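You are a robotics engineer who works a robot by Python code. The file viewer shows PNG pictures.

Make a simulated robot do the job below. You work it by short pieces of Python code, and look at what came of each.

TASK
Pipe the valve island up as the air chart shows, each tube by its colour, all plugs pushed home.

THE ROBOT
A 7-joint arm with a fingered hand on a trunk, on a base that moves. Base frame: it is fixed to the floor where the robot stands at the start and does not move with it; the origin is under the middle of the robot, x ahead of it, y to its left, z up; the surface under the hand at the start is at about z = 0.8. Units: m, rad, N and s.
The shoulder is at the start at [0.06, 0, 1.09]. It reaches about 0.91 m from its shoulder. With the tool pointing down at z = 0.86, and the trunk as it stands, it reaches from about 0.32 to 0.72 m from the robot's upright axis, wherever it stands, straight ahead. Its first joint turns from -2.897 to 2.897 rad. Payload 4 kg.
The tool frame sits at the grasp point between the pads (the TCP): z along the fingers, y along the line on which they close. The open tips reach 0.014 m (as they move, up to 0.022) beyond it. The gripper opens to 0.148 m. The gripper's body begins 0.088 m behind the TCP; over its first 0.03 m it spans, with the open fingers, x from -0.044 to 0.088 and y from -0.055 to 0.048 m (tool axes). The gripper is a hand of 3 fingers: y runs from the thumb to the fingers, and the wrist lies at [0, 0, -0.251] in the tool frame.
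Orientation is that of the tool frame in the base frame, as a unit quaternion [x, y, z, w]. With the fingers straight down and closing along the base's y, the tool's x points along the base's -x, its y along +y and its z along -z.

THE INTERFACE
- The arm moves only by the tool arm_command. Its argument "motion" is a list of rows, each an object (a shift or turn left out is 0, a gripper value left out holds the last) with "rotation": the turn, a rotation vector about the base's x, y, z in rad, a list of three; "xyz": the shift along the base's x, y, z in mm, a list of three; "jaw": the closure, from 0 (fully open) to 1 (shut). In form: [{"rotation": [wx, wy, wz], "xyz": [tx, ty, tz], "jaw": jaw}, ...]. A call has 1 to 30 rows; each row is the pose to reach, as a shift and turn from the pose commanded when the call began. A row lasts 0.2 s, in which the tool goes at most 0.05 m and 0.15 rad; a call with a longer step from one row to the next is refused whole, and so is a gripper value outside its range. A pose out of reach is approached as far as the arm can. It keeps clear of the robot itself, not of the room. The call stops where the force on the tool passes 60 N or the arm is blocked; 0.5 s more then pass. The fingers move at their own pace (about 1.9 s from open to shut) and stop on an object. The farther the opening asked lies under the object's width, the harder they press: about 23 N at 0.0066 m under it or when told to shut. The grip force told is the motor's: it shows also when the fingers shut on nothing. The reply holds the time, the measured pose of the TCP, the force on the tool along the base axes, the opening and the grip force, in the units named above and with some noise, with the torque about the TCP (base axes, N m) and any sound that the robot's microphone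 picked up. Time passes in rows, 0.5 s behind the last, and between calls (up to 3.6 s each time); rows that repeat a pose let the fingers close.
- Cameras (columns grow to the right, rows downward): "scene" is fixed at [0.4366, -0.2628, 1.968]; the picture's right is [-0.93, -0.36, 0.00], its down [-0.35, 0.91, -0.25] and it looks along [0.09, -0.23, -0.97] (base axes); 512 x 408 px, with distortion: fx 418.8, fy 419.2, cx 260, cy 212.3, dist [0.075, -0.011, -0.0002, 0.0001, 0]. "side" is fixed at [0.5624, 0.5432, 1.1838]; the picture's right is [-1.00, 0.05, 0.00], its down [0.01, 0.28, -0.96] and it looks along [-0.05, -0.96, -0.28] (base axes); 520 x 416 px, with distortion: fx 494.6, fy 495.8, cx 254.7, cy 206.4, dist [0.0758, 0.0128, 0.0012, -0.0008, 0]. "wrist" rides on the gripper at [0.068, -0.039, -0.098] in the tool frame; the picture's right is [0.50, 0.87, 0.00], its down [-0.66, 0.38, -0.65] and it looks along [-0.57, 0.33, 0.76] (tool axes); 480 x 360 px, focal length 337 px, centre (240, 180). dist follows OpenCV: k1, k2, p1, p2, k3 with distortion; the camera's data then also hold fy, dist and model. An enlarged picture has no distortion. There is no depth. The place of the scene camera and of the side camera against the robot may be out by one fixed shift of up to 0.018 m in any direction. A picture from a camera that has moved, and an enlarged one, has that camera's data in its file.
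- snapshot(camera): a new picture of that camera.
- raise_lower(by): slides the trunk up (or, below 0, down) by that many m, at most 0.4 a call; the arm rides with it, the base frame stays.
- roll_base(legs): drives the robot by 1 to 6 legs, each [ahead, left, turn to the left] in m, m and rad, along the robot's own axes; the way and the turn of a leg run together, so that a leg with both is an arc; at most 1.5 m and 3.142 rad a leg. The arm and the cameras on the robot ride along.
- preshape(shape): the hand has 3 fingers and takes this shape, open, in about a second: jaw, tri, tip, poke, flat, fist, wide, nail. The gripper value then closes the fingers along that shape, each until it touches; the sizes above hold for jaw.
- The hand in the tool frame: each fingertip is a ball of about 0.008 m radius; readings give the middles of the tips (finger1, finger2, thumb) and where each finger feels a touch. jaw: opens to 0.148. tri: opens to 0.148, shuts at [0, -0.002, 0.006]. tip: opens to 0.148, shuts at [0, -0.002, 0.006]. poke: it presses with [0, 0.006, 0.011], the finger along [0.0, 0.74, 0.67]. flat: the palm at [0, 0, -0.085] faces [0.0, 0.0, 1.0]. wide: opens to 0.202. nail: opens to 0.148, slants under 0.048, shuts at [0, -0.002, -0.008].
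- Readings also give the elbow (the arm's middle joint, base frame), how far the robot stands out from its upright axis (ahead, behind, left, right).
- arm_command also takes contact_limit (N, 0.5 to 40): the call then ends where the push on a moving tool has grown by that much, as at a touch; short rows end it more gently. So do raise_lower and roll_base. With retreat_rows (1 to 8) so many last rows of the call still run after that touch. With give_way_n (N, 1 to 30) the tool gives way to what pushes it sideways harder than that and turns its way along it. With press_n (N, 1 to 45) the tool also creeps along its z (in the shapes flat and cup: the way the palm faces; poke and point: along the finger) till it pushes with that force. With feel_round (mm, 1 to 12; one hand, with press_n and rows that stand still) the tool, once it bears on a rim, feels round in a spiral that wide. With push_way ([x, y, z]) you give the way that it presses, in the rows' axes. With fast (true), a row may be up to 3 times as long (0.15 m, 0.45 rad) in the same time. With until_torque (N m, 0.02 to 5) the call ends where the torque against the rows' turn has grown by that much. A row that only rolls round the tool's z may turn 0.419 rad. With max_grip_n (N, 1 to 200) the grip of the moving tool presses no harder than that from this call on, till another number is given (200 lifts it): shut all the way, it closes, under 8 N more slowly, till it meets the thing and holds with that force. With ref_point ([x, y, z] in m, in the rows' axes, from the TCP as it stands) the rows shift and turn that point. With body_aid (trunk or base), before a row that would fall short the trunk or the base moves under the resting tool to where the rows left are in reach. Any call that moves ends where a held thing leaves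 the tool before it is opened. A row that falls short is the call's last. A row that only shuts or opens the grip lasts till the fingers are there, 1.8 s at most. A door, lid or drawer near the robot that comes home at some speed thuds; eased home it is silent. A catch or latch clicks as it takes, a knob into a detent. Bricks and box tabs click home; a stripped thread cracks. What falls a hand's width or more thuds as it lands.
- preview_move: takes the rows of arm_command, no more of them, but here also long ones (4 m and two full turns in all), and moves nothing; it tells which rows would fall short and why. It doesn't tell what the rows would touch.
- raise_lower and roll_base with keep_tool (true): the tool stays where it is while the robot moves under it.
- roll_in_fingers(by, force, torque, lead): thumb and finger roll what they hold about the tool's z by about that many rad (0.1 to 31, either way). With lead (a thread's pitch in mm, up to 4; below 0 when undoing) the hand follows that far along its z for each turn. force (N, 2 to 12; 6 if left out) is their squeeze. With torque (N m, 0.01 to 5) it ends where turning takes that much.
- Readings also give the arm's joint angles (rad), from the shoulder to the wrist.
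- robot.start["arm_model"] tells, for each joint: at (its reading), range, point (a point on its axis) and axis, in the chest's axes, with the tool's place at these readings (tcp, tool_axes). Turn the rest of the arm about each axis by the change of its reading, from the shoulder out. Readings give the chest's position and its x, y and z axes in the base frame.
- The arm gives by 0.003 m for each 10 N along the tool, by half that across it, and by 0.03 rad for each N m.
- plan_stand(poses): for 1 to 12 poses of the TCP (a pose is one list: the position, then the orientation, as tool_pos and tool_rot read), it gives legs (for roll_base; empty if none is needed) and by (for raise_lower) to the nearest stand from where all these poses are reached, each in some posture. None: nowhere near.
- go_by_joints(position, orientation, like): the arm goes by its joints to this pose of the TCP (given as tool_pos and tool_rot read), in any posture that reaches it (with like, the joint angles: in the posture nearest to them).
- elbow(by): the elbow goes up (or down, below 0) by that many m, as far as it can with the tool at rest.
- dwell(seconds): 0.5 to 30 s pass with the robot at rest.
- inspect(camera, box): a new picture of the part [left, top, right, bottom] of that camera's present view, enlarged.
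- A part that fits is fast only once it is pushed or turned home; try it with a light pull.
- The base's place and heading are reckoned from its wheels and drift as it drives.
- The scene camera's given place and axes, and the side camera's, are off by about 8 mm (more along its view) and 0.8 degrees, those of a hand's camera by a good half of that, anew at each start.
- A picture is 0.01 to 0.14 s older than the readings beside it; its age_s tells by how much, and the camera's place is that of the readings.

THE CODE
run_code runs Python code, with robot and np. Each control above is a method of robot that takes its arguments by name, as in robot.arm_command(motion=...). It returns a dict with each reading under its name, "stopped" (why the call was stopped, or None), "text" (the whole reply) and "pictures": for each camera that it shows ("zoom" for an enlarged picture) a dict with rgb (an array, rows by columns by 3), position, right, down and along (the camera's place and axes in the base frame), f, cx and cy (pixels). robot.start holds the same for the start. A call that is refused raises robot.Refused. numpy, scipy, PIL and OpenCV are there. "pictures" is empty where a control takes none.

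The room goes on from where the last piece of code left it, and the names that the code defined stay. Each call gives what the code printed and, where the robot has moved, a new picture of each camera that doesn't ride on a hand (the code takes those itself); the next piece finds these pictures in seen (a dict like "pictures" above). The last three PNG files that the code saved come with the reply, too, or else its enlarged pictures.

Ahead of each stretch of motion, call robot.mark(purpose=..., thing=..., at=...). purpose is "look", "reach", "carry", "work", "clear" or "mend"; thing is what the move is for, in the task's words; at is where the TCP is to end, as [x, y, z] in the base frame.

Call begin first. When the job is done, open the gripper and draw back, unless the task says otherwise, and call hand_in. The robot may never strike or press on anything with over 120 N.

Request:
begin()

```text
The code runs in /workdir/runs/start0.
time: 0.0
tool_pos: [0.2934, -0.2788, 1.1406]
tool_rot: [0.0, 1.0, -0.002, 0.001]
ft_force: [0.2, 0.4, -0.5]
ft_torque: [0.01, 0.03, 0.0]
width: 0.1477
gripper_force: 0.0
shape: jaw
fingertips: [[0.0713, 0.0409, 0.0062], [-0.0709, 0.0416, 0.0058], [-0.0002, -0.0814, 0.0062]]
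joint angles: [-0.866, -0.321, -1.466, 1.78, -0.325, 1.403, -2.11]
elbow: [0.0226, -0.1014, 1.4076]
trunk travel left (down, up): [-0.525, 0.065]
robot x, y, heading: [-0.0009, -0.0019, -0.001]
stands out: [0.377, 0.285, 0.33, 0.37]
chest position: [-0.0002, -0.0002, 1.0893]
chest axes: [[1.0, 0.0, 0.0], [0.0, 1.0, 0.0], [0.0, 0.0, 1.0]]
at 0 s; pictures: scene, side
```

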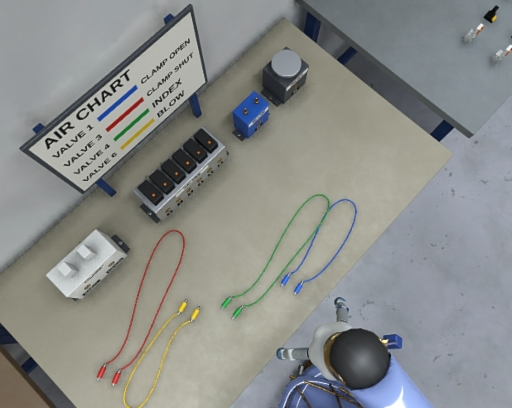

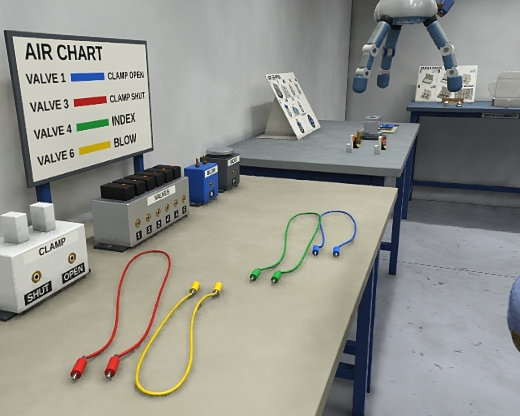

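```python
import json, os
print(robot.start.keys())
print(robot.start['text'])
for k,v in robot.start['pictures'].items():
    print(k, {a:(b if a!='rgb' else b.shape) for a,b in v.items()})
print(robot.start['arm_model'])
from PIL import Image
def save(p,name,scale=1):
    im=Image.fromarray(np.asarray(p['rgb']).astype(np.uint8))
    if scale!=1: im=im.resize((int(im.width*scale),int(im.height*scale)),Image.LANCZOS)
    im.save(name)
r=robot.inspect(camera='side',box=[80,130,260,274]); z1=r['pictures']['zoom']; save(z1,'z1.png')
print({a:(b if a!='rgb' else b.shape) for a,b in z1.items()})
r=robot.inspect(camera='side',box=[0,190,160,330]); z2=r['pictures']['zoom']; save(z2,'z2.png')
r=robot.snapshot(camera='wrist'); w0=r['pictures']['wrist']; save(w0,'w0.png')
print({a:(b if a!='rgb' else b.shape) for a,b in w0.items()})
```

```text
dict_keys(['stopped', 'text', 'time', 'tool_pos', 'tool_rot', 'ft_force', 'ft_torque', 'width', 'gripper_force', 'shape', 'fingertips', 'joint angles', 'elbow', 'trunk travel left (down, up)', 'robot x, y, heading', 'stands out', 'chest position', 'chest axes', 'pictures', 'arm_model'])
time: 0.0
tool_pos: [0.2934, -0.2788, 1.1406]
tool_rot: [0.0, 1.0, -0.002, 0.001]
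ft_force: [0.2, 0.4, -0.5]
ft_torque: [0.01, 0.03, 0.0]
width: 0.1477
gripper_force: 0.0
shape: jaw
fingertips: [[0.0713, 0.0409, 0.0062], [-0.0709, 0.0416, 0.0058], [-0.0002, -0.0814, 0.0062]]
joint angles: [-0.866, -0.321, -1.466, 1.78, -0.325, 1.403, -2.11]
elbow: [0.0226, -0.1014, 1.4076]
trunk travel left (down, up): [-0.525, 0.065]
robot x, y, heading: [-0.0009, -0.0019, -0.001]
stands out: [0.377, 0.285, 0.33, 0.37]
chest position: [-0.0002, -0.0002, 1.0893]
chest axes: [[1.0, 0.0, 0.0], [0.0, 1.0, 0.0], [0.0, 0.0, 1.0]]
scene {'position': array([ 0.4366, -0.2628,  1.968 ]), 'right': array([-0.9336, -0.3583,  0.    ]), 'down': array([-0.3474,  0.905 , -0.2454]), 'along': array([ 0.0879, -0.2291, -0.9694]), 'f': 418.8, 'cx': 260.0, 'cy': 212.3, 'fy': 419.2, 'dist': array([ 0.075 , -0.011 , -0.0002,  0.0001,  0.    ]), 'model': 'radial', 'age_s': 0.07, 'rgb': (408, 512, 3)}
wrist {'position': array([ 0.227 , -0.3186,  1.2382]), 'right': array([-0.4997,  0.8662, -0.0016]), 'down': array([0.6535, 0.3783, 0.6556]), 'along': array([ 0.5685,  0.3265, -0.7551]), 'f': 336.6, 'cx': 240.0, 'cy': 180.0, 'age_s': 0.029, 'rgb': (360, 480, 3)}
side {'position': array([0.5624, 0.5432, 1.1838]), 'right': array([-0.9989,  0.0473,  0.    ]), 'down': array([ 0.0133,  0.2802, -0.9598]), 'along': array([-0.0454, -0.9588, -0.2805]), 'f': 494.6, 'cx': 254.7, 'cy': 206.4, 'fy': 495.8, 'dist': array([ 0.0758,  0.0128,  0.0012, -0.0008,  0.    ]), 'model': 'radial', 'age_s': 0.097, 'rgb': (416, 520, 3)}
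{'at': [-0.86568, -0.32184, -1.46538, 1.78006, -0.32498, 1.40359, -2.10975], 'range': [[-2.86234, 2.86234], [-1.46608, 2.05949], [-2.56563, 2.56563], [0.03491, 2.56563], [-2.86234, 2.86234], [-2.00713, 2.00713], [-3.00197, 3.00197]], 'point': [[0.06, 0.0, -0.1617], [0.06, 0.0, 0.0002], [0.0393, -0.0243, 0.096], [0.021, -0.1018, 0.3207], [0.1076, -0.1671, 0.3378], [0.2938, -0.2784, 0.3017], [0.2939, -0.2785, 0.2317]], 'axis': [[0.0, 0.0, -1.0], [-0.7616, 0.6481, 0.0], [-0.205, -0.2409, 0.9487], [0.5313, 0.7866, 0.3145], [0.8467, -0.506, -0.1645], [0.513, 0.8584, -0.0004], [0.0015, -0.0014, -1.0]], 'slides': [False, False, False, False, False, False, False], 'tcp': [0.2941, -0.2787, 0.051], 'tool_axes': [[-1.0, -0.0003, -0.0015], [-0.0002, 1.0, -0.0014], [0.0015, -0.0014, -1.0]]}
{'position': array([0.5624, 0.5432, 1.1838]), 'right': array([-0.9989,  0.0473,  0.    ]), 'down': array([ 0.0133,  0.2802, -0.9598]), 'along': array([-0.0454, -0.9588, -0.2805]), 'f': 1439.5, 'cx': 503.9, 'cy': 221.4, 'age_s': 0.097, 'rgb': (417, 520, 3)}
{'position': array([ 0.227 , -0.3186,  1.2382]), 'right': array([-0.4997,  0.8662, -0.0016]), 'down': array([0.6535, 0.3783, 0.6556]), 'along': array([ 0.5685,  0.3265, -0.7551]), 'f': 336.6, 'cx': 240.0, 'cy': 180.0, 'age_s': 0.029, 'rgb': (360, 480, 3)}
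at 0 s; pictures: z1.png, z2.png, w0.png
```

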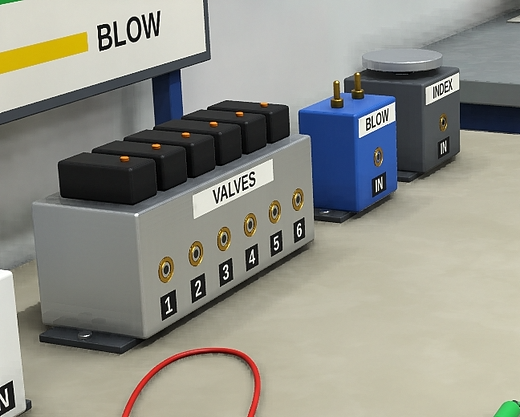

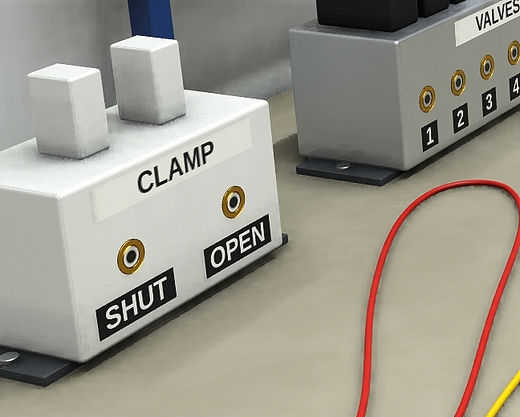

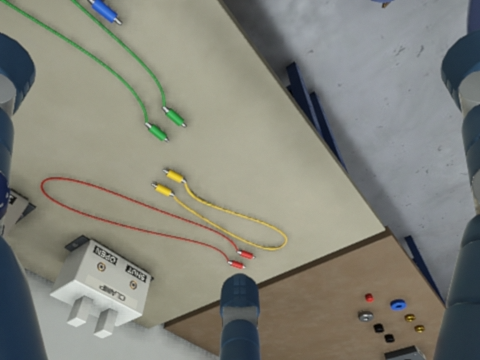

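```python
def zoom(cam,box,name=None):
    r=robot.inspect(camera=cam,box=box); z=r['pictures']['zoom']
    if name: save(z,name)
    return z
z3=zoom('side',[50,335,137,405],'z3.png')
z4=zoom('side',[170,235,290,330],'z4.png')
z5=zoom('side',[0,25,190,177],'z5.png')
```

```text
at 0 s; pictures: z3.png, z4.png, z5.png
```

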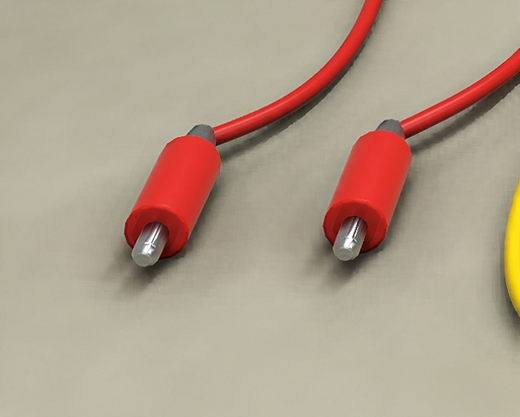

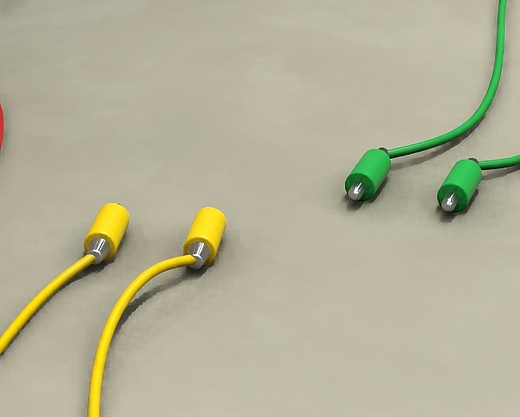

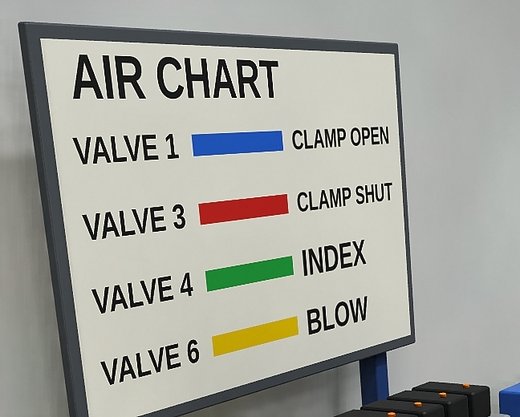

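```python
s1=zoom('scene',[210,255,315,339],'s1.png')
s2=zoom('scene',[85,290,215,394],'s2.png')
s3=zoom('scene',[125,120,255,224],'s3.png')
```

```text
at 0 s; pictures: s1.png, s2.png, s3.png
```

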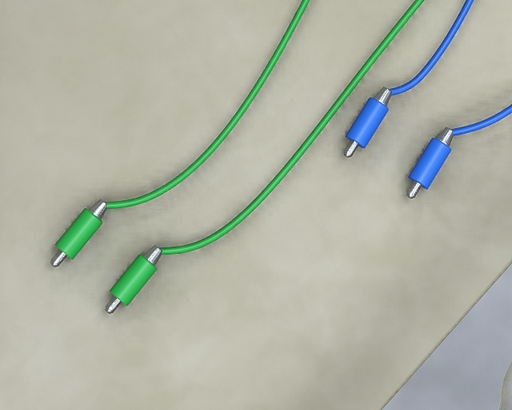

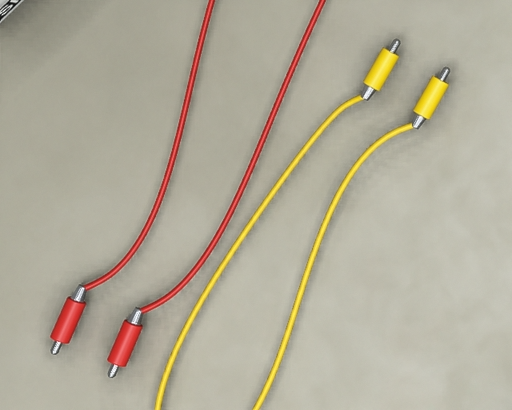

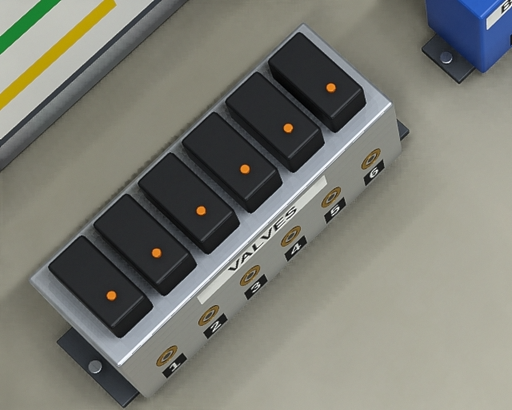

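```python
s4=zoom('scene',[222,40,322,145],'s4.png')
s5=zoom('scene',[40,222,140,305],'s5.png')
s6=zoom('scene',[270,285,410,397],'s6.png')
```

```text
at 0 s; pictures: s4.png, s5.png, s6.png
```

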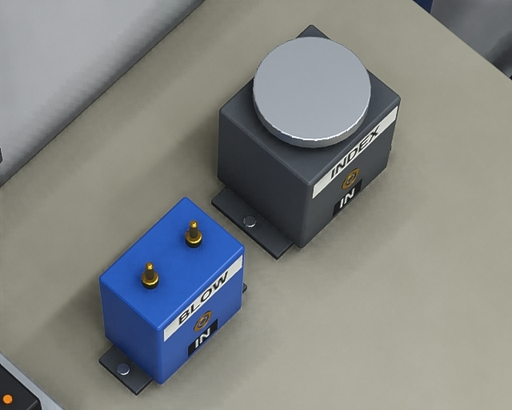

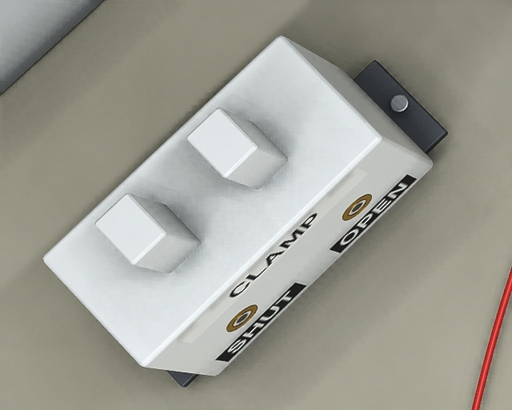

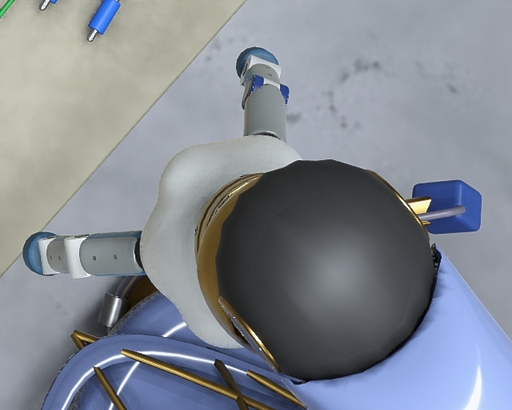

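```python
z6=zoom('side',[340,0,480,112],'z6.png')
z7=zoom('side',[118,180,205,250],'z7.png')
z8=zoom('side',[175,140,262,210],'z8.png')
```

```text
at 0 s; pictures: z6.png, z7.png, z8.png
```

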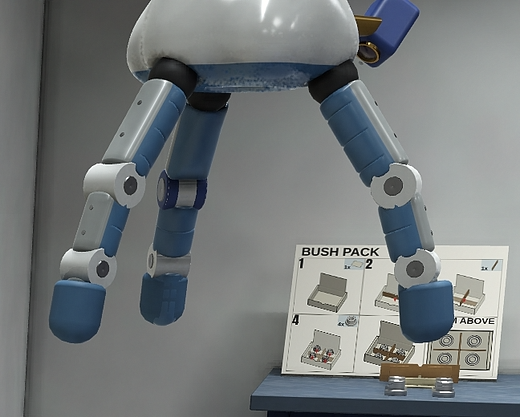

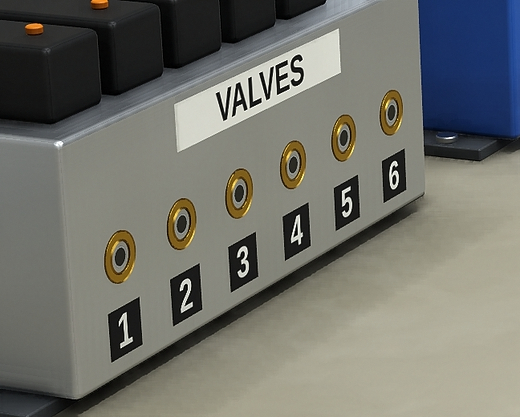

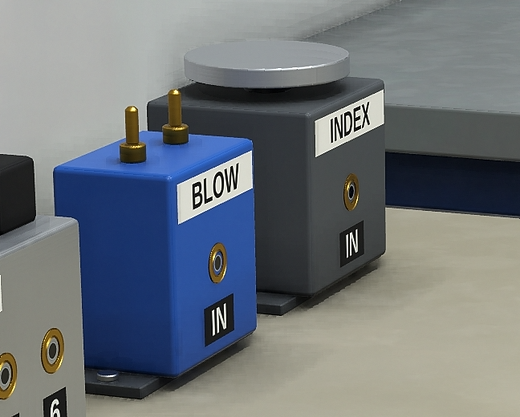

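```python
from scipy.spatial.transform import Rotation as Rot
from scipy.optimize import least_squares
import cv2
np.set_printoptions(precision=4,suppress=True,linewidth=160)
def ray(p,u,v):
    x=(u-p['cx'])/p['f']; y=(v-p['cy'])/p.get('fy',p['f'])
    if 'dist' in p:
        K=np.eye(3); xy=cv2.undistortPoints(np.array([[[x,y]]],float),K,np.array(p['dist'],float))[0,0]; x,y=xy
    d=np.array(p['along'])+x*np.array(p['right'])+y*np.array(p['down'])
    return np.array(p['position'],float), d/np.linalg.norm(d)
def tri(obs):
    A=np.zeros((3,3)); b=np.zeros(3); rs=[]
    for p,u,v in obs:
        o,d=ray(p,u,v); M=np.eye(3)-np.outer(d,d); A+=M; b+=M@o; rs.append((o,M))
    X=np.linalg.solve(A,b)
    return X,[round(float(np.linalg.norm(M@(X-o))*1000),1) for o,M in rs]
def onz(p,u,v,z):
    o,d=ray(p,u,v); return o+d*(z-o[2])/d[2]
def proj(p,X):
    d=np.asarray(X)-p['position']; z=d@p['along']
    return np.array([p['cx']+p['f']*(d@p['right'])/z, p['cy']+p.get('fy',p['f'])*(d@p['down'])/z])
OB={
'v1':[(s3,166,356),(z7,120,256.5)],
'v2':[(s3,208,315),(z7,181.5,223.5)],
'v3':[(s3,250,275.5),(z7,239,193)],
'v4':[(s3,291,236),(z7,293,164.5)],
'v5':[(s3,331,197),(z7,344,137.5)],
'v6':[(s3,370.5,159),(z7,392,112)],
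'blow':[(s4,203,321),(z8,218,263)],
'index':[(s4,350.5,178),(z8,351,192)],
'shut':[(s5,241.5,318),(z2,131,256),(w0,101.5,267)],
'open':[(s5,357,207.5),(z2,233,202),(w0,131,283)],
'r1tip':[(s2,55,351),(z3,144,256)],
'r2tip':[(s2,112,375),(z3,346,251)],
'g1tip':[(s1,55,264),(z4,354,194)],
'g2tip':[(s1,110,311),(z4,448,205)],
'y1back':[(s2,365,97),(z4,94,258)],
'y2back':[(s2,415,126),(z4,196,260)],
'thumb':[(s6,257,66),(z6,162,305)],
'fing':[(s6,42,253),(z6,75,320)],
}
for k,o in OB.items(): print(k,*tri(o))
```

```text
v1 [ 0.7639 -0.4387  0.8661] [8.0, 8.0]
v2 [ 0.7487 -0.4757  0.8661] [8.1, 8.1]
v3 [ 0.7332 -0.5122  0.866 ] [7.9, 7.9]
v4 [ 0.7179 -0.5489  0.8659] [8.0, 8.0]
v5 [ 0.7026 -0.5855  0.8661] [8.2, 8.2]
v6 [ 0.6872 -0.6216  0.8663] [8.4, 8.4]
blow [ 0.6261 -0.7677  0.8662] [8.7, 8.7]
index [ 0.5653 -0.9136  0.8664] [9.2, 9.2]
shut [ 0.8838 -0.2266  0.8405] [47.5, 4.4, 45.8]
open [ 0.8328 -0.2344  0.8775] [22.8, 8.7, 20.9]
r1tip [0.7581 0.0174 0.823 ] [6.4, 6.4]
r2tip [0.718  0.0176 0.8229] [6.1, 6.1]
g1tip [ 0.5359 -0.2488  0.8218] [5.9, 5.9]
g2tip [ 0.4988 -0.2363  0.8219] [5.6, 5.6]
y1back [ 0.6365 -0.1981  0.8213] [6.4, 6.4]
y2back [ 0.5979 -0.1926  0.8221] [6.3, 6.3]
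thumb [ 0.3006 -0.3451  1.1456] [4.7, 4.7]
fing [ 0.3731 -0.2185  1.1454] [4.4, 4.4]
at 0 s; pictures: none, as the robot has not moved
```

```python
import time
f1=zoom('side',[345,40,410,100],'f1.png')
w1=zoom('wrist',[130,90,290,280],'w1.png')
w2=zoom('wrist',[35,225,185,345],'w2.png')
for p in (f1,w1,w2): print(p['rgb'].shape,p['f'],p['cx'],p['cy'])
```

```text
(417, 520, 3) 3484.4 -597.1 1158.3
(360, 480, 3) 637.8 296.8 170.5
(360, 480, 3) 1009.9 630.0 -135.0
at 0 s; pictures: f1.png, w1.png, w2.png
```

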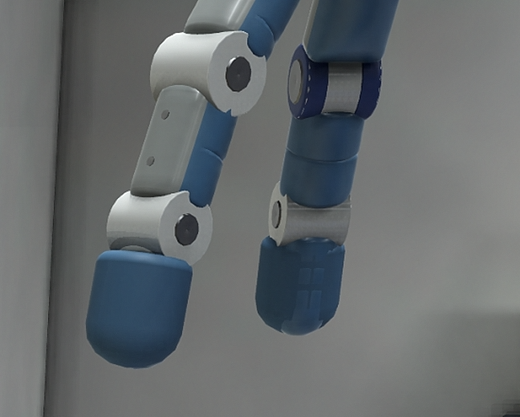

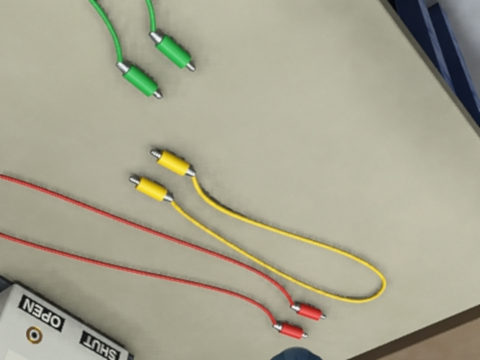

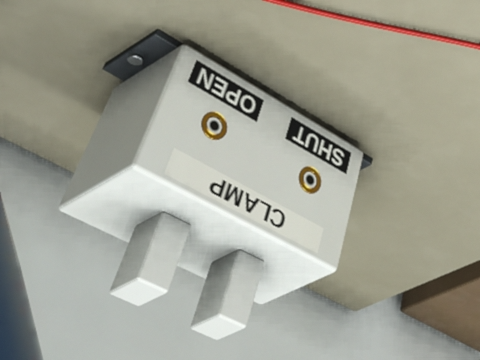

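```python
OB['shut']=[(s5,241.5,318),(z2,131,256)]; OB['open']=[(s5,357,207.5),(z2,233,202)]
CAM={k:robot.start['pictures'][k] for k in ('scene','side')}
def projd(p,X):
    d=np.asarray(X)-p['position']; z=d@p['along']; x=d@p['right']/z; y=d@p['down']/z
    if 'dist' in p:
        k1,k2,p1,p2,k3=p['dist']; r2=x*x+y*y; s=1+k1*r2+k2*r2*r2+k3*r2**3
        x,y=x*s+2*p1*x*y+p2*(r2+2*x*x), y*s+p1*(r2+2*y*y)+2*p2*x*y
    return np.array([p['cx']+p['f']*x,p['cy']+p.get('fy',p['f'])*y])
def zoom_px(cam,u,v,k=6):
    H,W={'scene':(408,512),'side':(416,520),'wrist':(360,480)}[cam]
    w=W/k; h=H/k
    l=int(round(np.clip(u-w/2,0,W-w))); t=int(round(np.clip(v-h/2,0,H-h)))
    return zoom(cam,[l,t,min(W,int(round(l+w))),min(H,int(round(t+h)))])
def zoom_at(cam,X,k=6):
    u,v=projd(CAM[cam],X); return zoom_px(cam,u,v,k)
def crop(p,u,v,h=40,s=4):
    im=Image.fromarray(np.asarray(p['rgb']).astype(np.uint8))
    u=int(round(u)); v=int(round(v))
    return np.array(im.crop((u-h,v-h,u+h,v+h)).resize((2*h*s,2*h*s),Image.BICUBIC)),(u-h,v-h)
def ring_fit(p,u,v,h=32,s=4):
    c,(l,t)=crop(p,u,v,h,s); f=c.astype(float)
    g=(f[...,0]-f[...,2])/(f.sum(2)+30)
    g=cv2.GaussianBlur(g,(0,0),2)
    m=(g>0.14).astype(np.uint8); m=cv2.morphologyEx(m,cv2.MORPH_CLOSE,np.ones((9,9),np.uint8))
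    n,lab,st,ce=cv2.connectedComponentsWithStats(m)
    best=min((i for i in range(1,n) if st[i,4]>200),key=lambda i:np.hypot(*(ce[i]-h*s)))
    pts=np.argwhere(lab==best)[:,::-1].astype(np.int32)
    hull=cv2.convexHull(pts); mm=np.zeros_like(m); cv2.fillConvexPoly(mm,hull,1)
    cnt=cv2.findContours(mm,cv2.RETR_EXTERNAL,cv2.CHAIN_APPROX_NONE)[0][0]
    e=cv2.fitEllipse(cnt); c=c.copy(); cv2.ellipse(c,e,(255,0,255),1); cv2.circle(c,(int(e[0][0]),int(e[0][1])),1,(255,0,0),-1)
    return (l+(e[0][0]+.5)/s-.5,t+(e[0][1]+.5)/s-.5),(e[1][0]/s,e[1][1]/s),c
ports=['shut','open','v1','v2','v3','v4','v5','v6','blow','index']
RING={}; tiles={'scene':[],'side':[]}
for k in ports:
    RING[k]={}
    for cam,(p,u,v) in zip(('scene','side'),OB[k]):
        o,d=ray(p,u,v); X=o+d; z=zoom_at(cam,X); uu,vv=proj(z,X)
        c,ax,im=ring_fit(z,uu,vv,h=40,s=3); RING[k][cam]=(z,*c); tiles[cam].append(im)
        X3=tri(OB[k])[0]; D=(X3-z['position'])@z['along']
        print(k,cam,np.round(c,1),np.round(np.array(ax)*D/z['f']*1000,1))
def sheet(ims,n):
    h=max(i.shape[0] for i in ims); w=max(i.shape[1] for i in ims)
    out=np.zeros((h*((len(ims)+n-1)//n),w*n,3),np.uint8)
    for j,i in enumerate(ims): out[(j//n)*h:(j//n)*h+i.shape[0],(j%n)*w:(j%n)*w+i.shape[1]]=i
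    return out
Image.fromarray(sheet(tiles['scene']+tiles['side'],5)).save('rings.png')
```

```text
shut scene [252.8 202.8] [ 6.1 20.2]
shut side [216.  209.5] [13.6 19.3]
open scene [253.2 204.2] [ 6.2 19.5]
open side [254.9 211. ] [12.7 19. ]
v1 scene [255.3 206.5] [ 6.5 18.8]
v1 side [255.4 212. ] [10.9 18.9]
v2 scene [253.3 205.1] [ 6.5 18.7]
v2 side [257.8 208.8] [10.5 18.9]
v3 scene [256.7 204.4] [ 6.5 18.7]
v3 side [256.3 207.8] [10.2 18.8]
v4 scene [253.  204.5] [ 6.4 18.7]
v4 side [257.3 209.2] [ 9.9 18.9]
v5 scene [254.7 205.4] [ 6.4 18.6]
v5 side [254.1 211.9] [ 9.6 18.9]
v6 scene [255.1 200.8] [ 6.3 18.7]
v6 side [254.1 210.6] [ 9.4 18.9]
blow scene [255.8 201.1] [ 5.1 17.2]
blow side [259.2 206.3] [ 7.3 17.6]
index scene [258.1 204.3] [ 6.  19.2]
index side [261.5 206.8] [ 7.7 18.8]
at 0 s; pictures: rings.png
```

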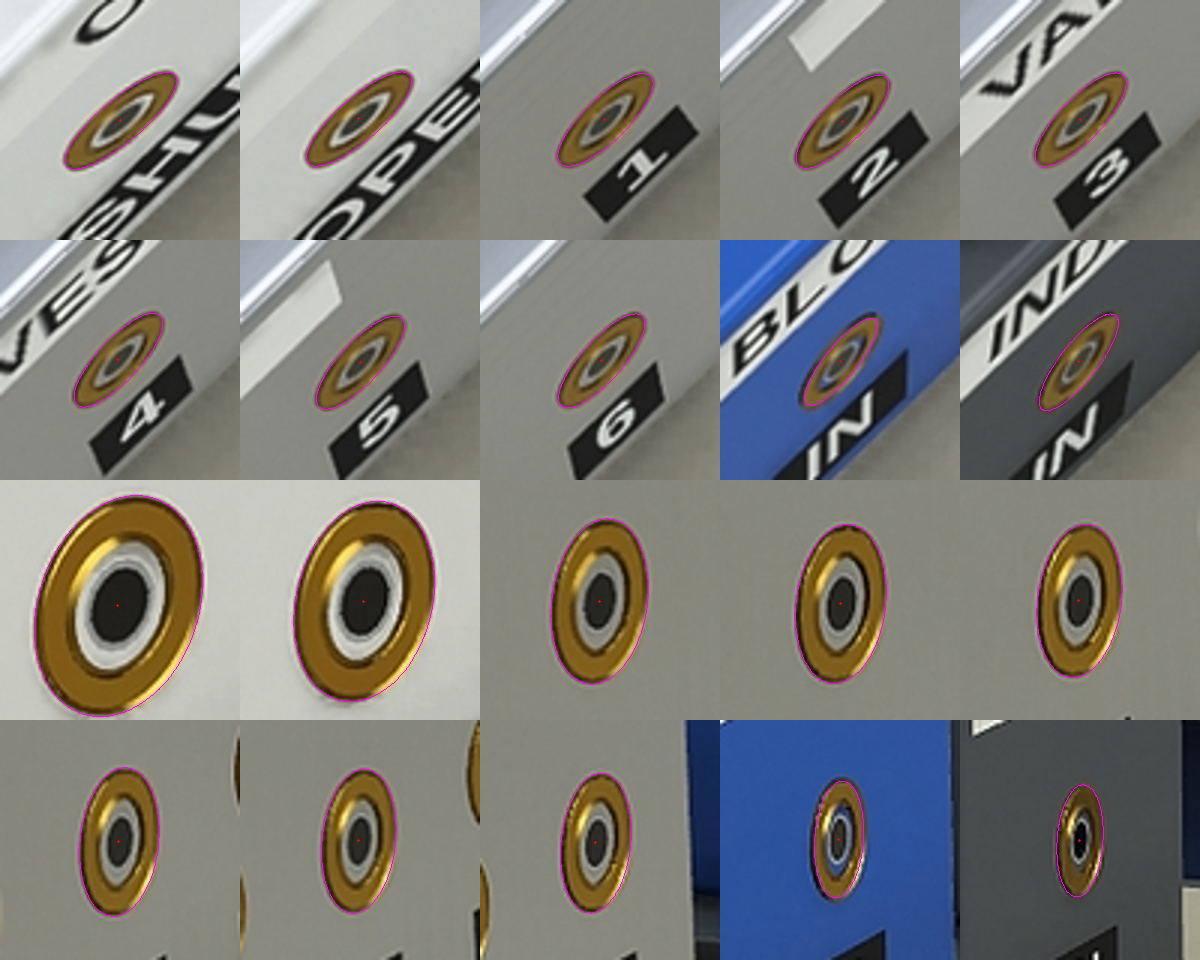

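```python
PZ={}
for k,(u,v) in dict(r=(108,375),y=(189,309),g=(232,307),b=(292,284)).items():
    PZ[k]=zoom_px('scene',u,v)
PS={}
for k,(u,v) in dict(r=(95,368),y=(206,290),g=(266,277),b=(326,251)).items():
    PS[k]=zoom_px('side',u,v)
Image.fromarray(sheet([np.asarray(PZ[k]['rgb']) for k in 'rygb'],2)).save('pz.png')
Image.fromarray(sheet([np.asarray(PS[k]['rgb']) for k in 'rygb'],2)).save('ps.png')
print([PZ[k]['rgb'].shape for k in 'rygb'],[PS[k]['rgb'].shape for k in 'rygb'])
```

```text
[(410, 512, 3), (410, 512, 3), (410, 512, 3), (410, 512, 3)] [(417, 520, 3), (417, 520, 3), (417, 520, 3), (417, 520, 3)]
at 0 s; pictures: pz.png, ps.png
```

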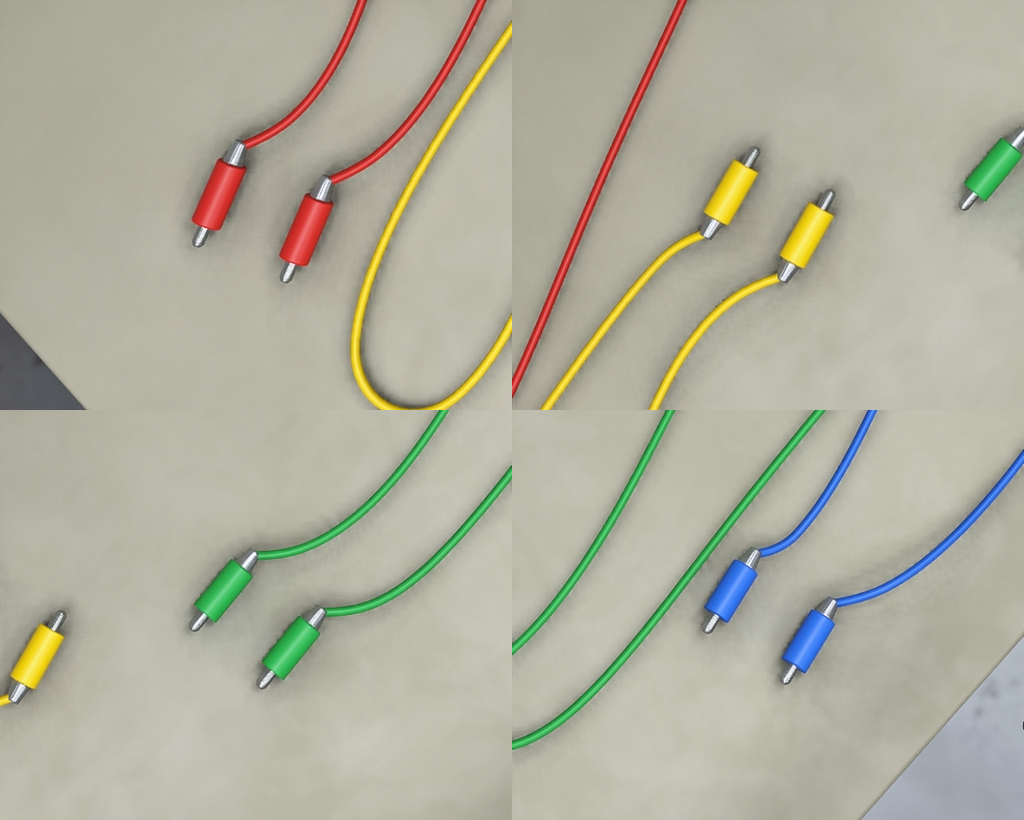

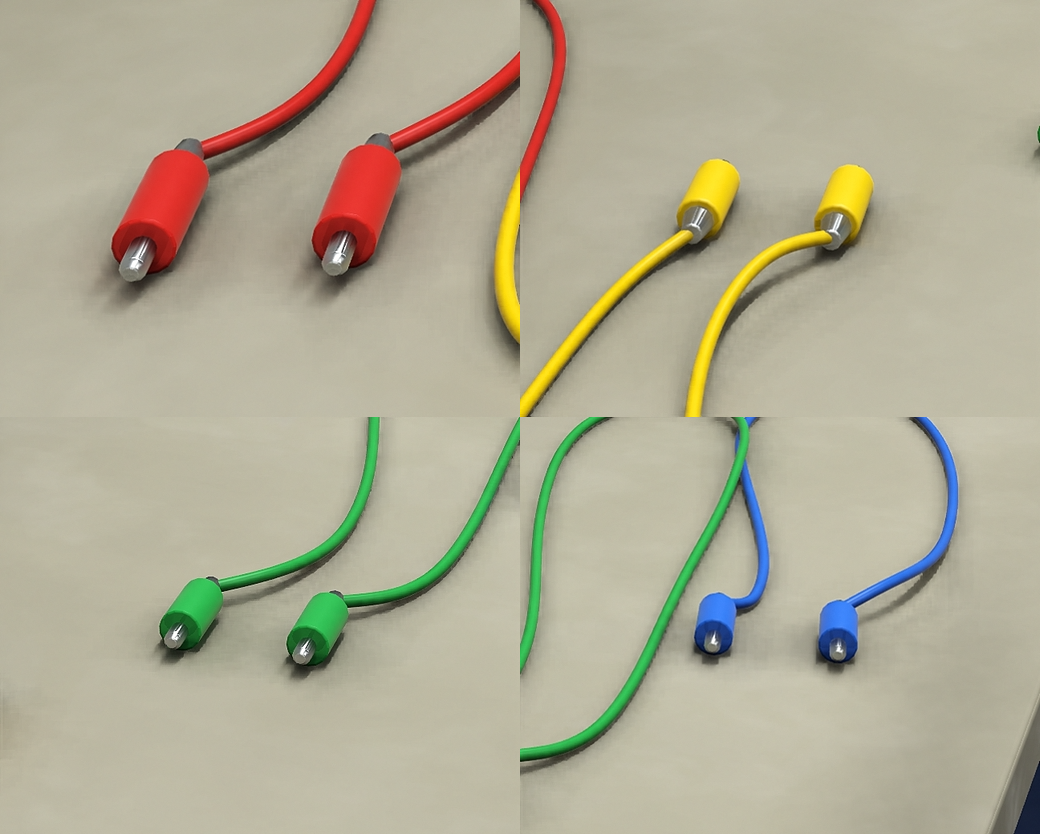

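```python
def cmask(img,c):
    f=np.asarray(img).astype(float); R,G,B=f[...,0],f[...,1],f[...,2]; S=R+G+B+20
    if c=='r': return (R-np.maximum(G,B))/S/0.42
    if c=='g': return (G-np.maximum(R,B))/S/0.26
    if c=='b': return (B-np.maximum(R,G))/S/0.26
    if c=='y': return (np.minimum(R,G)-B)/S/0.40
def body_fit(p,c,u,v,h=70,s=3,op=15):
    im,(l,t)=crop(p,u,v,h,s); g=cv2.GaussianBlur(cmask(im,c),(0,0),1.5)
    m=(g>0.5).astype(np.uint8)
    m2=cv2.morphologyEx(m,cv2.MORPH_CLOSE,np.ones((5,5),np.uint8))
    n,lab,st,ce=cv2.connectedComponentsWithStats(m2)
    best=min((i for i in range(1,n) if st[i,4]>300),key=lambda i:np.hypot(*(ce[i]-h*s)))
    pts=np.argwhere(lab==best)[:,::-1].astype(np.int32); hull=cv2.convexHull(pts)
    M=cv2.moments(hull); cx,cy=M['m10']/M['m00'],M['m01']/M['m00']
    im=im.copy(); cv2.polylines(im,[hull],True,(255,0,255),1)
    rect=cv2.minAreaRect(hull)
    return (l+(cx+.5)/s-.5,t+(cy+.5)/s-.5),np.array(rect[1])/s,im,(hull[:,0]+.5)/s-.5+[l,t]
PF={'r1':((199,245),(240,141)),'r2':((286,281),(328,177)),'y1':((245,148),(195,238)),'y2':((319,190),(271,281)),
'g1':((193,220),(253,142)),'g2':((260,277),(322,199)),'b1':((196,222),(244,139)),'b2':((273,273),(321,189))}
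SF={'r1':(160,212),'r2':(357,206),'y1':(190,195),'y2':(324,200),'g1':(190,195),'g2':(317,212),'b1':(194,206),'b2':(318,214)}
WF={'g1':(141,80),'g2':(174,52),'y2':(174,162),'y1':(152,187),'r2':(308,311),'r1':(292,330)}
BF={}; ims=[]
for k,(a,b) in PF.items():
    c,wh,im,hl=body_fit(PZ[k[0]],k[0],(a[0]+b[0])/2,(a[1]+b[1])/2,h=50); BF[k]=[(PZ[k[0]],*c)]; ims.append(im)
    X=onz(PZ[k[0]],*c,0.822); D=(X-CAM['scene']['position'])@CAM['scene']['along']
    A=onz(PZ[k[0]],*a,0.822);B=onz(PZ[k[0]],*b,0.822)
    print(k,wh*D/PZ[k[0]]['f']*1000,'len',np.linalg.norm(A-B),np.linalg.norm(A-X),np.linalg.norm(B-X),'dir',np.degrees(np.arctan2(*(A-B)[[1,0]])))
for k,(u,v) in WF.items():
    c,wh,im,hl=body_fit(w1,k[0],u,v,h=30,s=5); BF[k].append((w1,*c)); ims.append(im)
Image.fromarray(sheet(ims,5)).save('bodies.png')
```

```text
r1 [12.9823 30.5653] len 0.043354528095239396 0.0208937897034197 0.022462300767339457 dir 92.87691253492942
r2 [12.8556 30.4977] len 0.043335825602828275 0.02104600293581926 0.0222963842914705 dir 91.85053684499901
y1 [12.6972 27.6159] len 0.04368246437689295 0.021862785268954292 0.02184768698286802 dir -96.6606875372329
y2 [12.7001 27.5687] len 0.04347223615917918 0.021819430246072323 0.021661105381877082 dir -95.78359233435415
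g1 [12.8774 27.1306] len 0.04259753717398042 0.021494646356027852 0.021104209008666032 dir 73.52699848150628
g2 [12.947  27.1223] len 0.042908782536527815 0.021431404711582943 0.021483753895227557 dir 72.20818521379387
b1 [12.8274 27.0144] len 0.043084598642754754 0.021249641417801644 0.021849157650054175 dir 80.10361005836042
b2 [12.9118 26.8896] len 0.043246473854575876 0.02159854906865132 0.021659158634640602 dir 79.96323228042603
at 0 s; pictures: bodies.png
```

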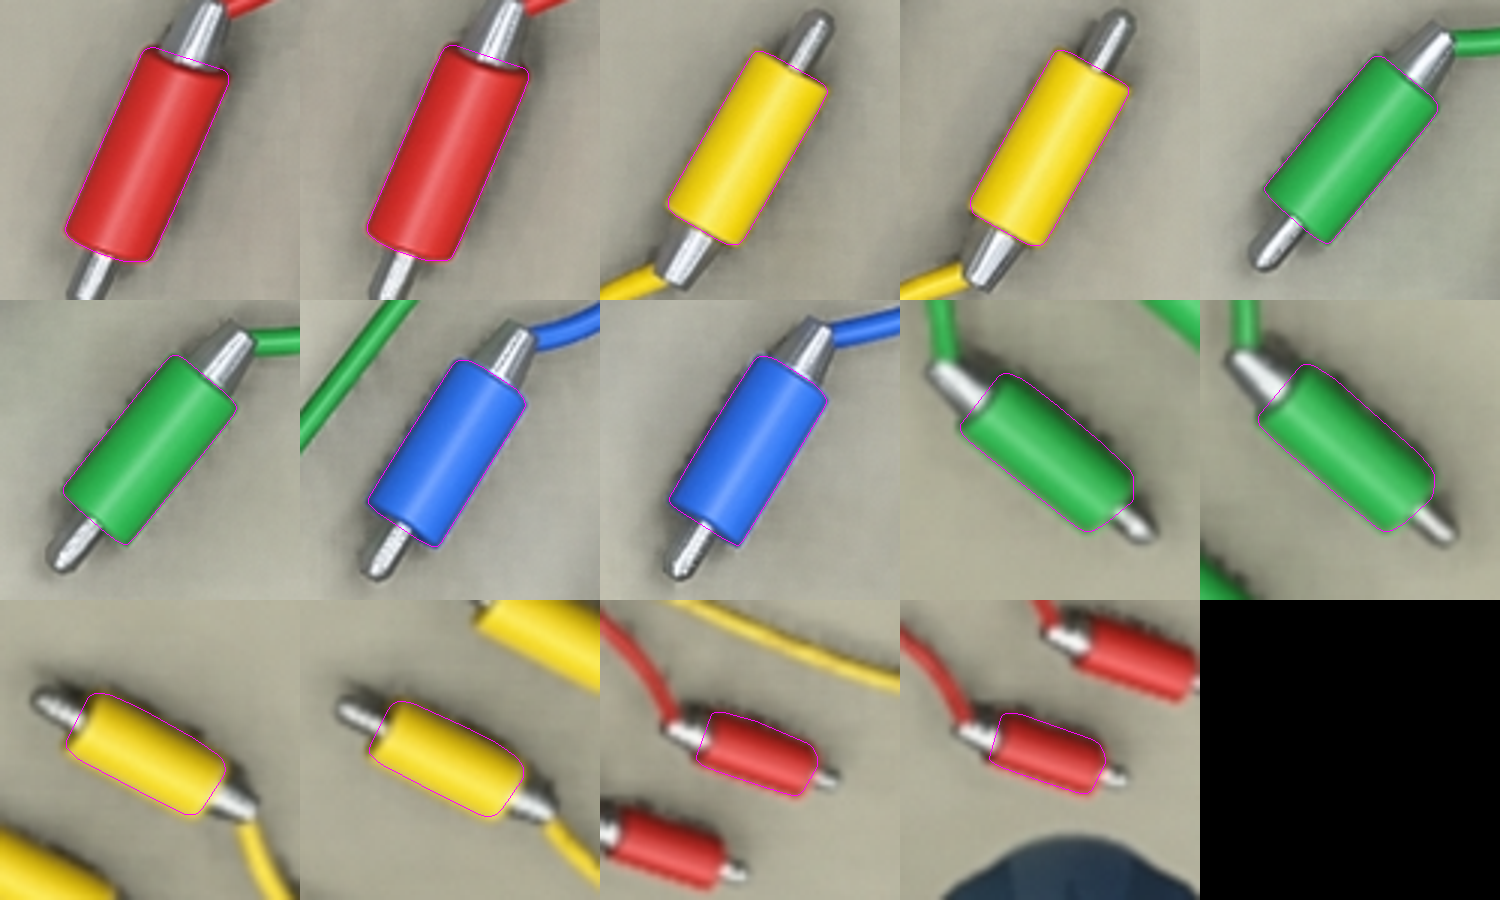

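```python
t1=zoom_px('side',372,78); t2=zoom_px('side',450,78); t3=zoom_px('scene',341,310); t4=zoom_px('scene',296,352)
Image.fromarray(sheet([np.asarray(t['rgb']) for t in (t1,t2,t3,t4)],2)).save('tips.png')
a=zoom('side',[300,150,520,416],'a.png')
b=zoom('scene',[230,260,460,408],'b.png')
```

```text
at 0 s; pictures: tips.png, a.png, b.png
```

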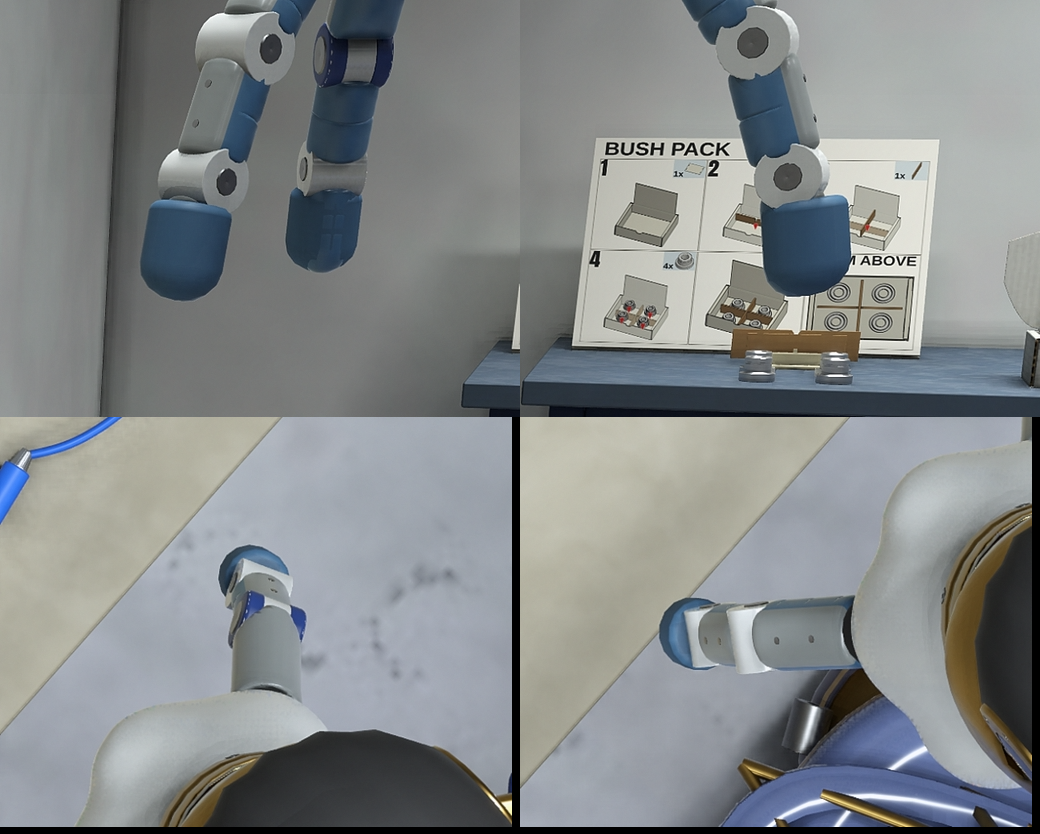

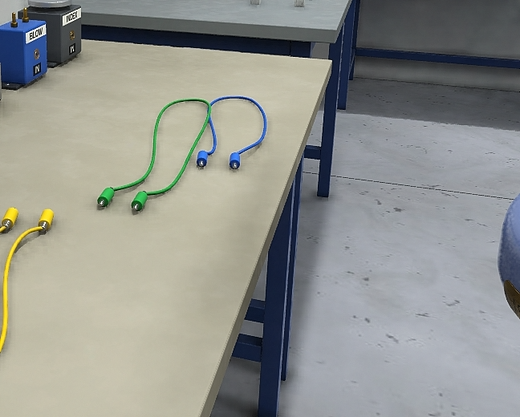

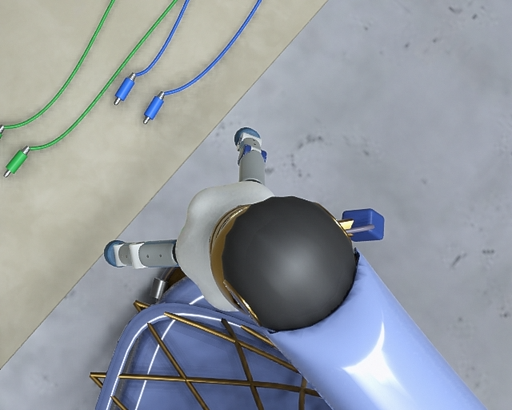

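```python
def pose(r): return np.array(r['tool_pos'],float),Rot.from_quat(r['tool_rot'])
P0,R0=pose(robot.start)
def corr(p,c):  # apply correction c=(dpos, rotvec) in base axes
    q=dict(p); R=Rot.from_rotvec(c[3:6]); q['position']=np.array(p['position'])+c[:3]
    for a in ('right','down','along'): q[a]=R.apply(p[a])
    return q
def corrw(p,c,Rt):
    return corr(p,np.r_[Rt.apply(c[:3]),Rt.apply(c[3:6])])
obs=[]
for k in ports:
    obs.append((k,'scene',*RING[k]['scene'],0.6)); obs.append((k,'side',*RING[k]['side'],0.6))
for k,(u,v) in dict(open=(214,125),shut=(310,179.5)).items():
    c,ax,im=ring_fit(w2,u,v,h=25,s=4); obs.append((k,'wrist',w2,*c,0.7))
SB={}; ims=[]
for k in PF:
    obs.append((k,'scene',*BF[k][0],0.7))
    if len(BF[k])>1: obs.append((k,'wrist',*BF[k][1],0.5))
    # side: body hull after opening away the tube
    p=PS[k[0]]; im,(l,t)=crop(p,*SF[k],85,2); g=cv2.GaussianBlur(cmask(im,k[0]),(0,0),1.5); m=(g>0.45).astype(np.uint8)
    from scipy.ndimage import binary_fill_holes
    m=binary_fill_holes(cv2.morphologyEx(m,cv2.MORPH_CLOSE,cv2.getStructuringElement(cv2.MORPH_ELLIPSE,(15,15)))).astype(np.uint8)
    m=cv2.morphologyEx(m,cv2.MORPH_OPEN,cv2.getStructuringElement(cv2.MORPH_ELLIPSE,(49,49)))
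    n,lab,st,ce=cv2.connectedComponentsWithStats(m); best=min(range(1,n),key=lambda i:np.hypot(*(ce[i]-170)))
    hull=cv2.convexHull(np.argwhere(lab==best)[:,::-1].astype(np.int32)); M=cv2.moments(hull)
    c=(l+(M['m10']/M['m00']+.5)/2-.5,t+(M['m01']/M['m00']+.5)/2-.5); im=im.copy(); cv2.polylines(im,[hull],True,(255,0,255),1); ims.append(im)
    obs.append((k,'side',p,*c,2.0))
Image.fromarray(sheet(ims,4)).save('bodies.png')
tipobs=[('f2','side',t1,182,258),('th','side',t1,321,235),('f1','side',t2,286,253),('th','scene',t3,250,159),('f2','scene',t4,172,217)]
AZ=dict(f1=np.radians(30),f2=np.radians(150),th=np.radians(-90))
names=ports+list(PF)
X0=np.array([tri([(o[2],o[3],o[4]) for o in obs if o[0]==k])[0] for k in names])
def res0(x):
    C=dict(scene=x[:6],side=x[6:12],wrist=x[12:18]); Rv=x[18]; X=dict(zip(names,x[21:].reshape(-1,3))); r=[]
    for k,cam,p,u,v,s in obs:
        q=corrw(p,C[cam],R0) if cam=='wrist' else corr(p,C[cam]); r+=list((proj(q,X[k])-[u,v])/s)
    for k,cam,p,u,v in tipobs:
        r+=list((proj(corr(p,C[cam]),P0+R0.apply([Rv*np.cos(AZ[k]),Rv*np.sin(AZ[k]),0.003]))-[u,v])/3)
    r+=[(X[k][2]-x[19])/0.0002 for k in ports]+[(X[k][2]-x[20])/0.0002 for k in PF]
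    r+=list(x[:3]/0.014)+list(x[3:6]/0.012)+list(x[6:9]/0.014)+list(x[9:12]/0.012)+list(x[12:15]/0.004)+list(x[15:18]/0.007)
    return np.array(r)
sol=least_squares(res0,np.r_[np.zeros(18),0.0845,0.86,0.815,X0.ravel()],x_scale=0.001)
x=sol.x; print(sol.cost,len(sol.fun)); print(x[:21].reshape(-1,3))
sd=np.sqrt(np.diag(np.linalg.inv(sol.jac.T@sol.jac))); print(sd[:24].reshape(-1,3))
XW=dict(zip(names,x[21:].reshape(-1,3))); CC=dict(scene=x[:6].copy(),side=x[6:12].copy(),wrist=x[12:18].copy())
PP=np.array([XW[k] for k in ports]); d=np.linalg.svd(PP-PP.mean(0))[2][0]; d[2]=0; d*=np.sign(d[1])/np.linalg.norm(d)
V=d; U=np.array([d[1],-d[0],0]); print('U',U,np.degrees(np.arctan2(U[1],U[0])))
for k in names: print(k,XW[k],round(XW[k]@U,4),round(XW[k]@V,4))
zt=x[20]-0.0065
sc=corr(CAM['scene'],CC['scene'])
for uv in [(452,155),(232,408),(287,18),(0,275),(0,330)]:
    X=onz(sc,*uv,zt); print(uv,X,X@U,X@V)
```

```text
24.167975113487064 134
[[-0.0024 -0.0161 -0.0004]
 [-0.0015  0.0101 -0.006 ]
 [ 0.0001 -0.0041 -0.0066]
 [ 0.0029  0.0003  0.0017]
 [ 0.0028 -0.0026 -0.0001]
 [-0.0087  0.0093  0.0019]
 [ 0.0844  0.8484  0.807 ]]
[[0.0039 0.0032 0.0091]
 [0.0036 0.0038 0.0039]
 [0.0045 0.0092 0.0009]
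 [0.0013 0.0024 0.0039]
 [0.0013 0.0017 0.0024]
 [0.0031 0.0037 0.004 ]
 [0.001  0.0035 0.0038]
 [0.0065 0.0026 0.0035]]
U [ 0.9219 -0.3874  0.    ] -22.793439965337257
shut [ 0.8709 -0.2006  0.8484] 0.8806 0.1524
open [ 0.8396 -0.275   0.8485] 0.8806 0.0718
v1 [ 0.7617 -0.4609  0.8484] 0.8807 -0.1298
v2 [ 0.746  -0.498   0.8484] 0.8807 -0.1701
v3 [ 0.7305 -0.5352  0.8484] 0.8808 -0.2104
v4 [ 0.7149 -0.5722  0.8484] 0.8807 -0.2506
v5 [ 0.6992 -0.6093  0.8484] 0.8807 -0.2909
v6 [ 0.6837 -0.6464  0.8484] 0.8808 -0.3311
blow [ 0.6212 -0.7948  0.8484] 0.8806 -0.4921
index [ 0.5589 -0.9431  0.8484] 0.8806 -0.6529
r1 [ 0.7561 -0.0181  0.8069] 0.7041 0.2763
r2 [ 0.7157 -0.0182  0.8069] 0.6668 0.2604
y1 [ 0.6283 -0.2373  0.8071] 0.6712 0.0247
y2 [ 0.5897 -0.232   0.8071] 0.6336 0.0146
g1 [ 0.5229 -0.2875  0.807 ] 0.5934 -0.0625
g2 [ 0.4856 -0.275   0.807 ] 0.5543 -0.0654
b1 [ 0.394  -0.4017  0.807 ] 0.5188 -0.2177
b2 [ 0.3536 -0.3927  0.8068] 0.4781 -0.2251
(452, 155) [ 0.0599 -0.9197  0.8005] 0.4115145208789282 -0.8246901066690947
(232, 408) [ 0.4126 -0.0535  0.8005] 0.40108194097818295 0.11048999406041768
(287, 18) [ 0.6714 -1.1862  0.8005] 1.0785744909143962 -0.8334855842073491
(0, 275) [ 1.1174 -0.1471  0.8005] 1.0871489678902904 0.2972393204210095
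(0, 330) [ 1.0462 -0.023   0.8005] 0.9734376383816666 0.3841236575180353
at 0 s; pictures: bodies.png
```

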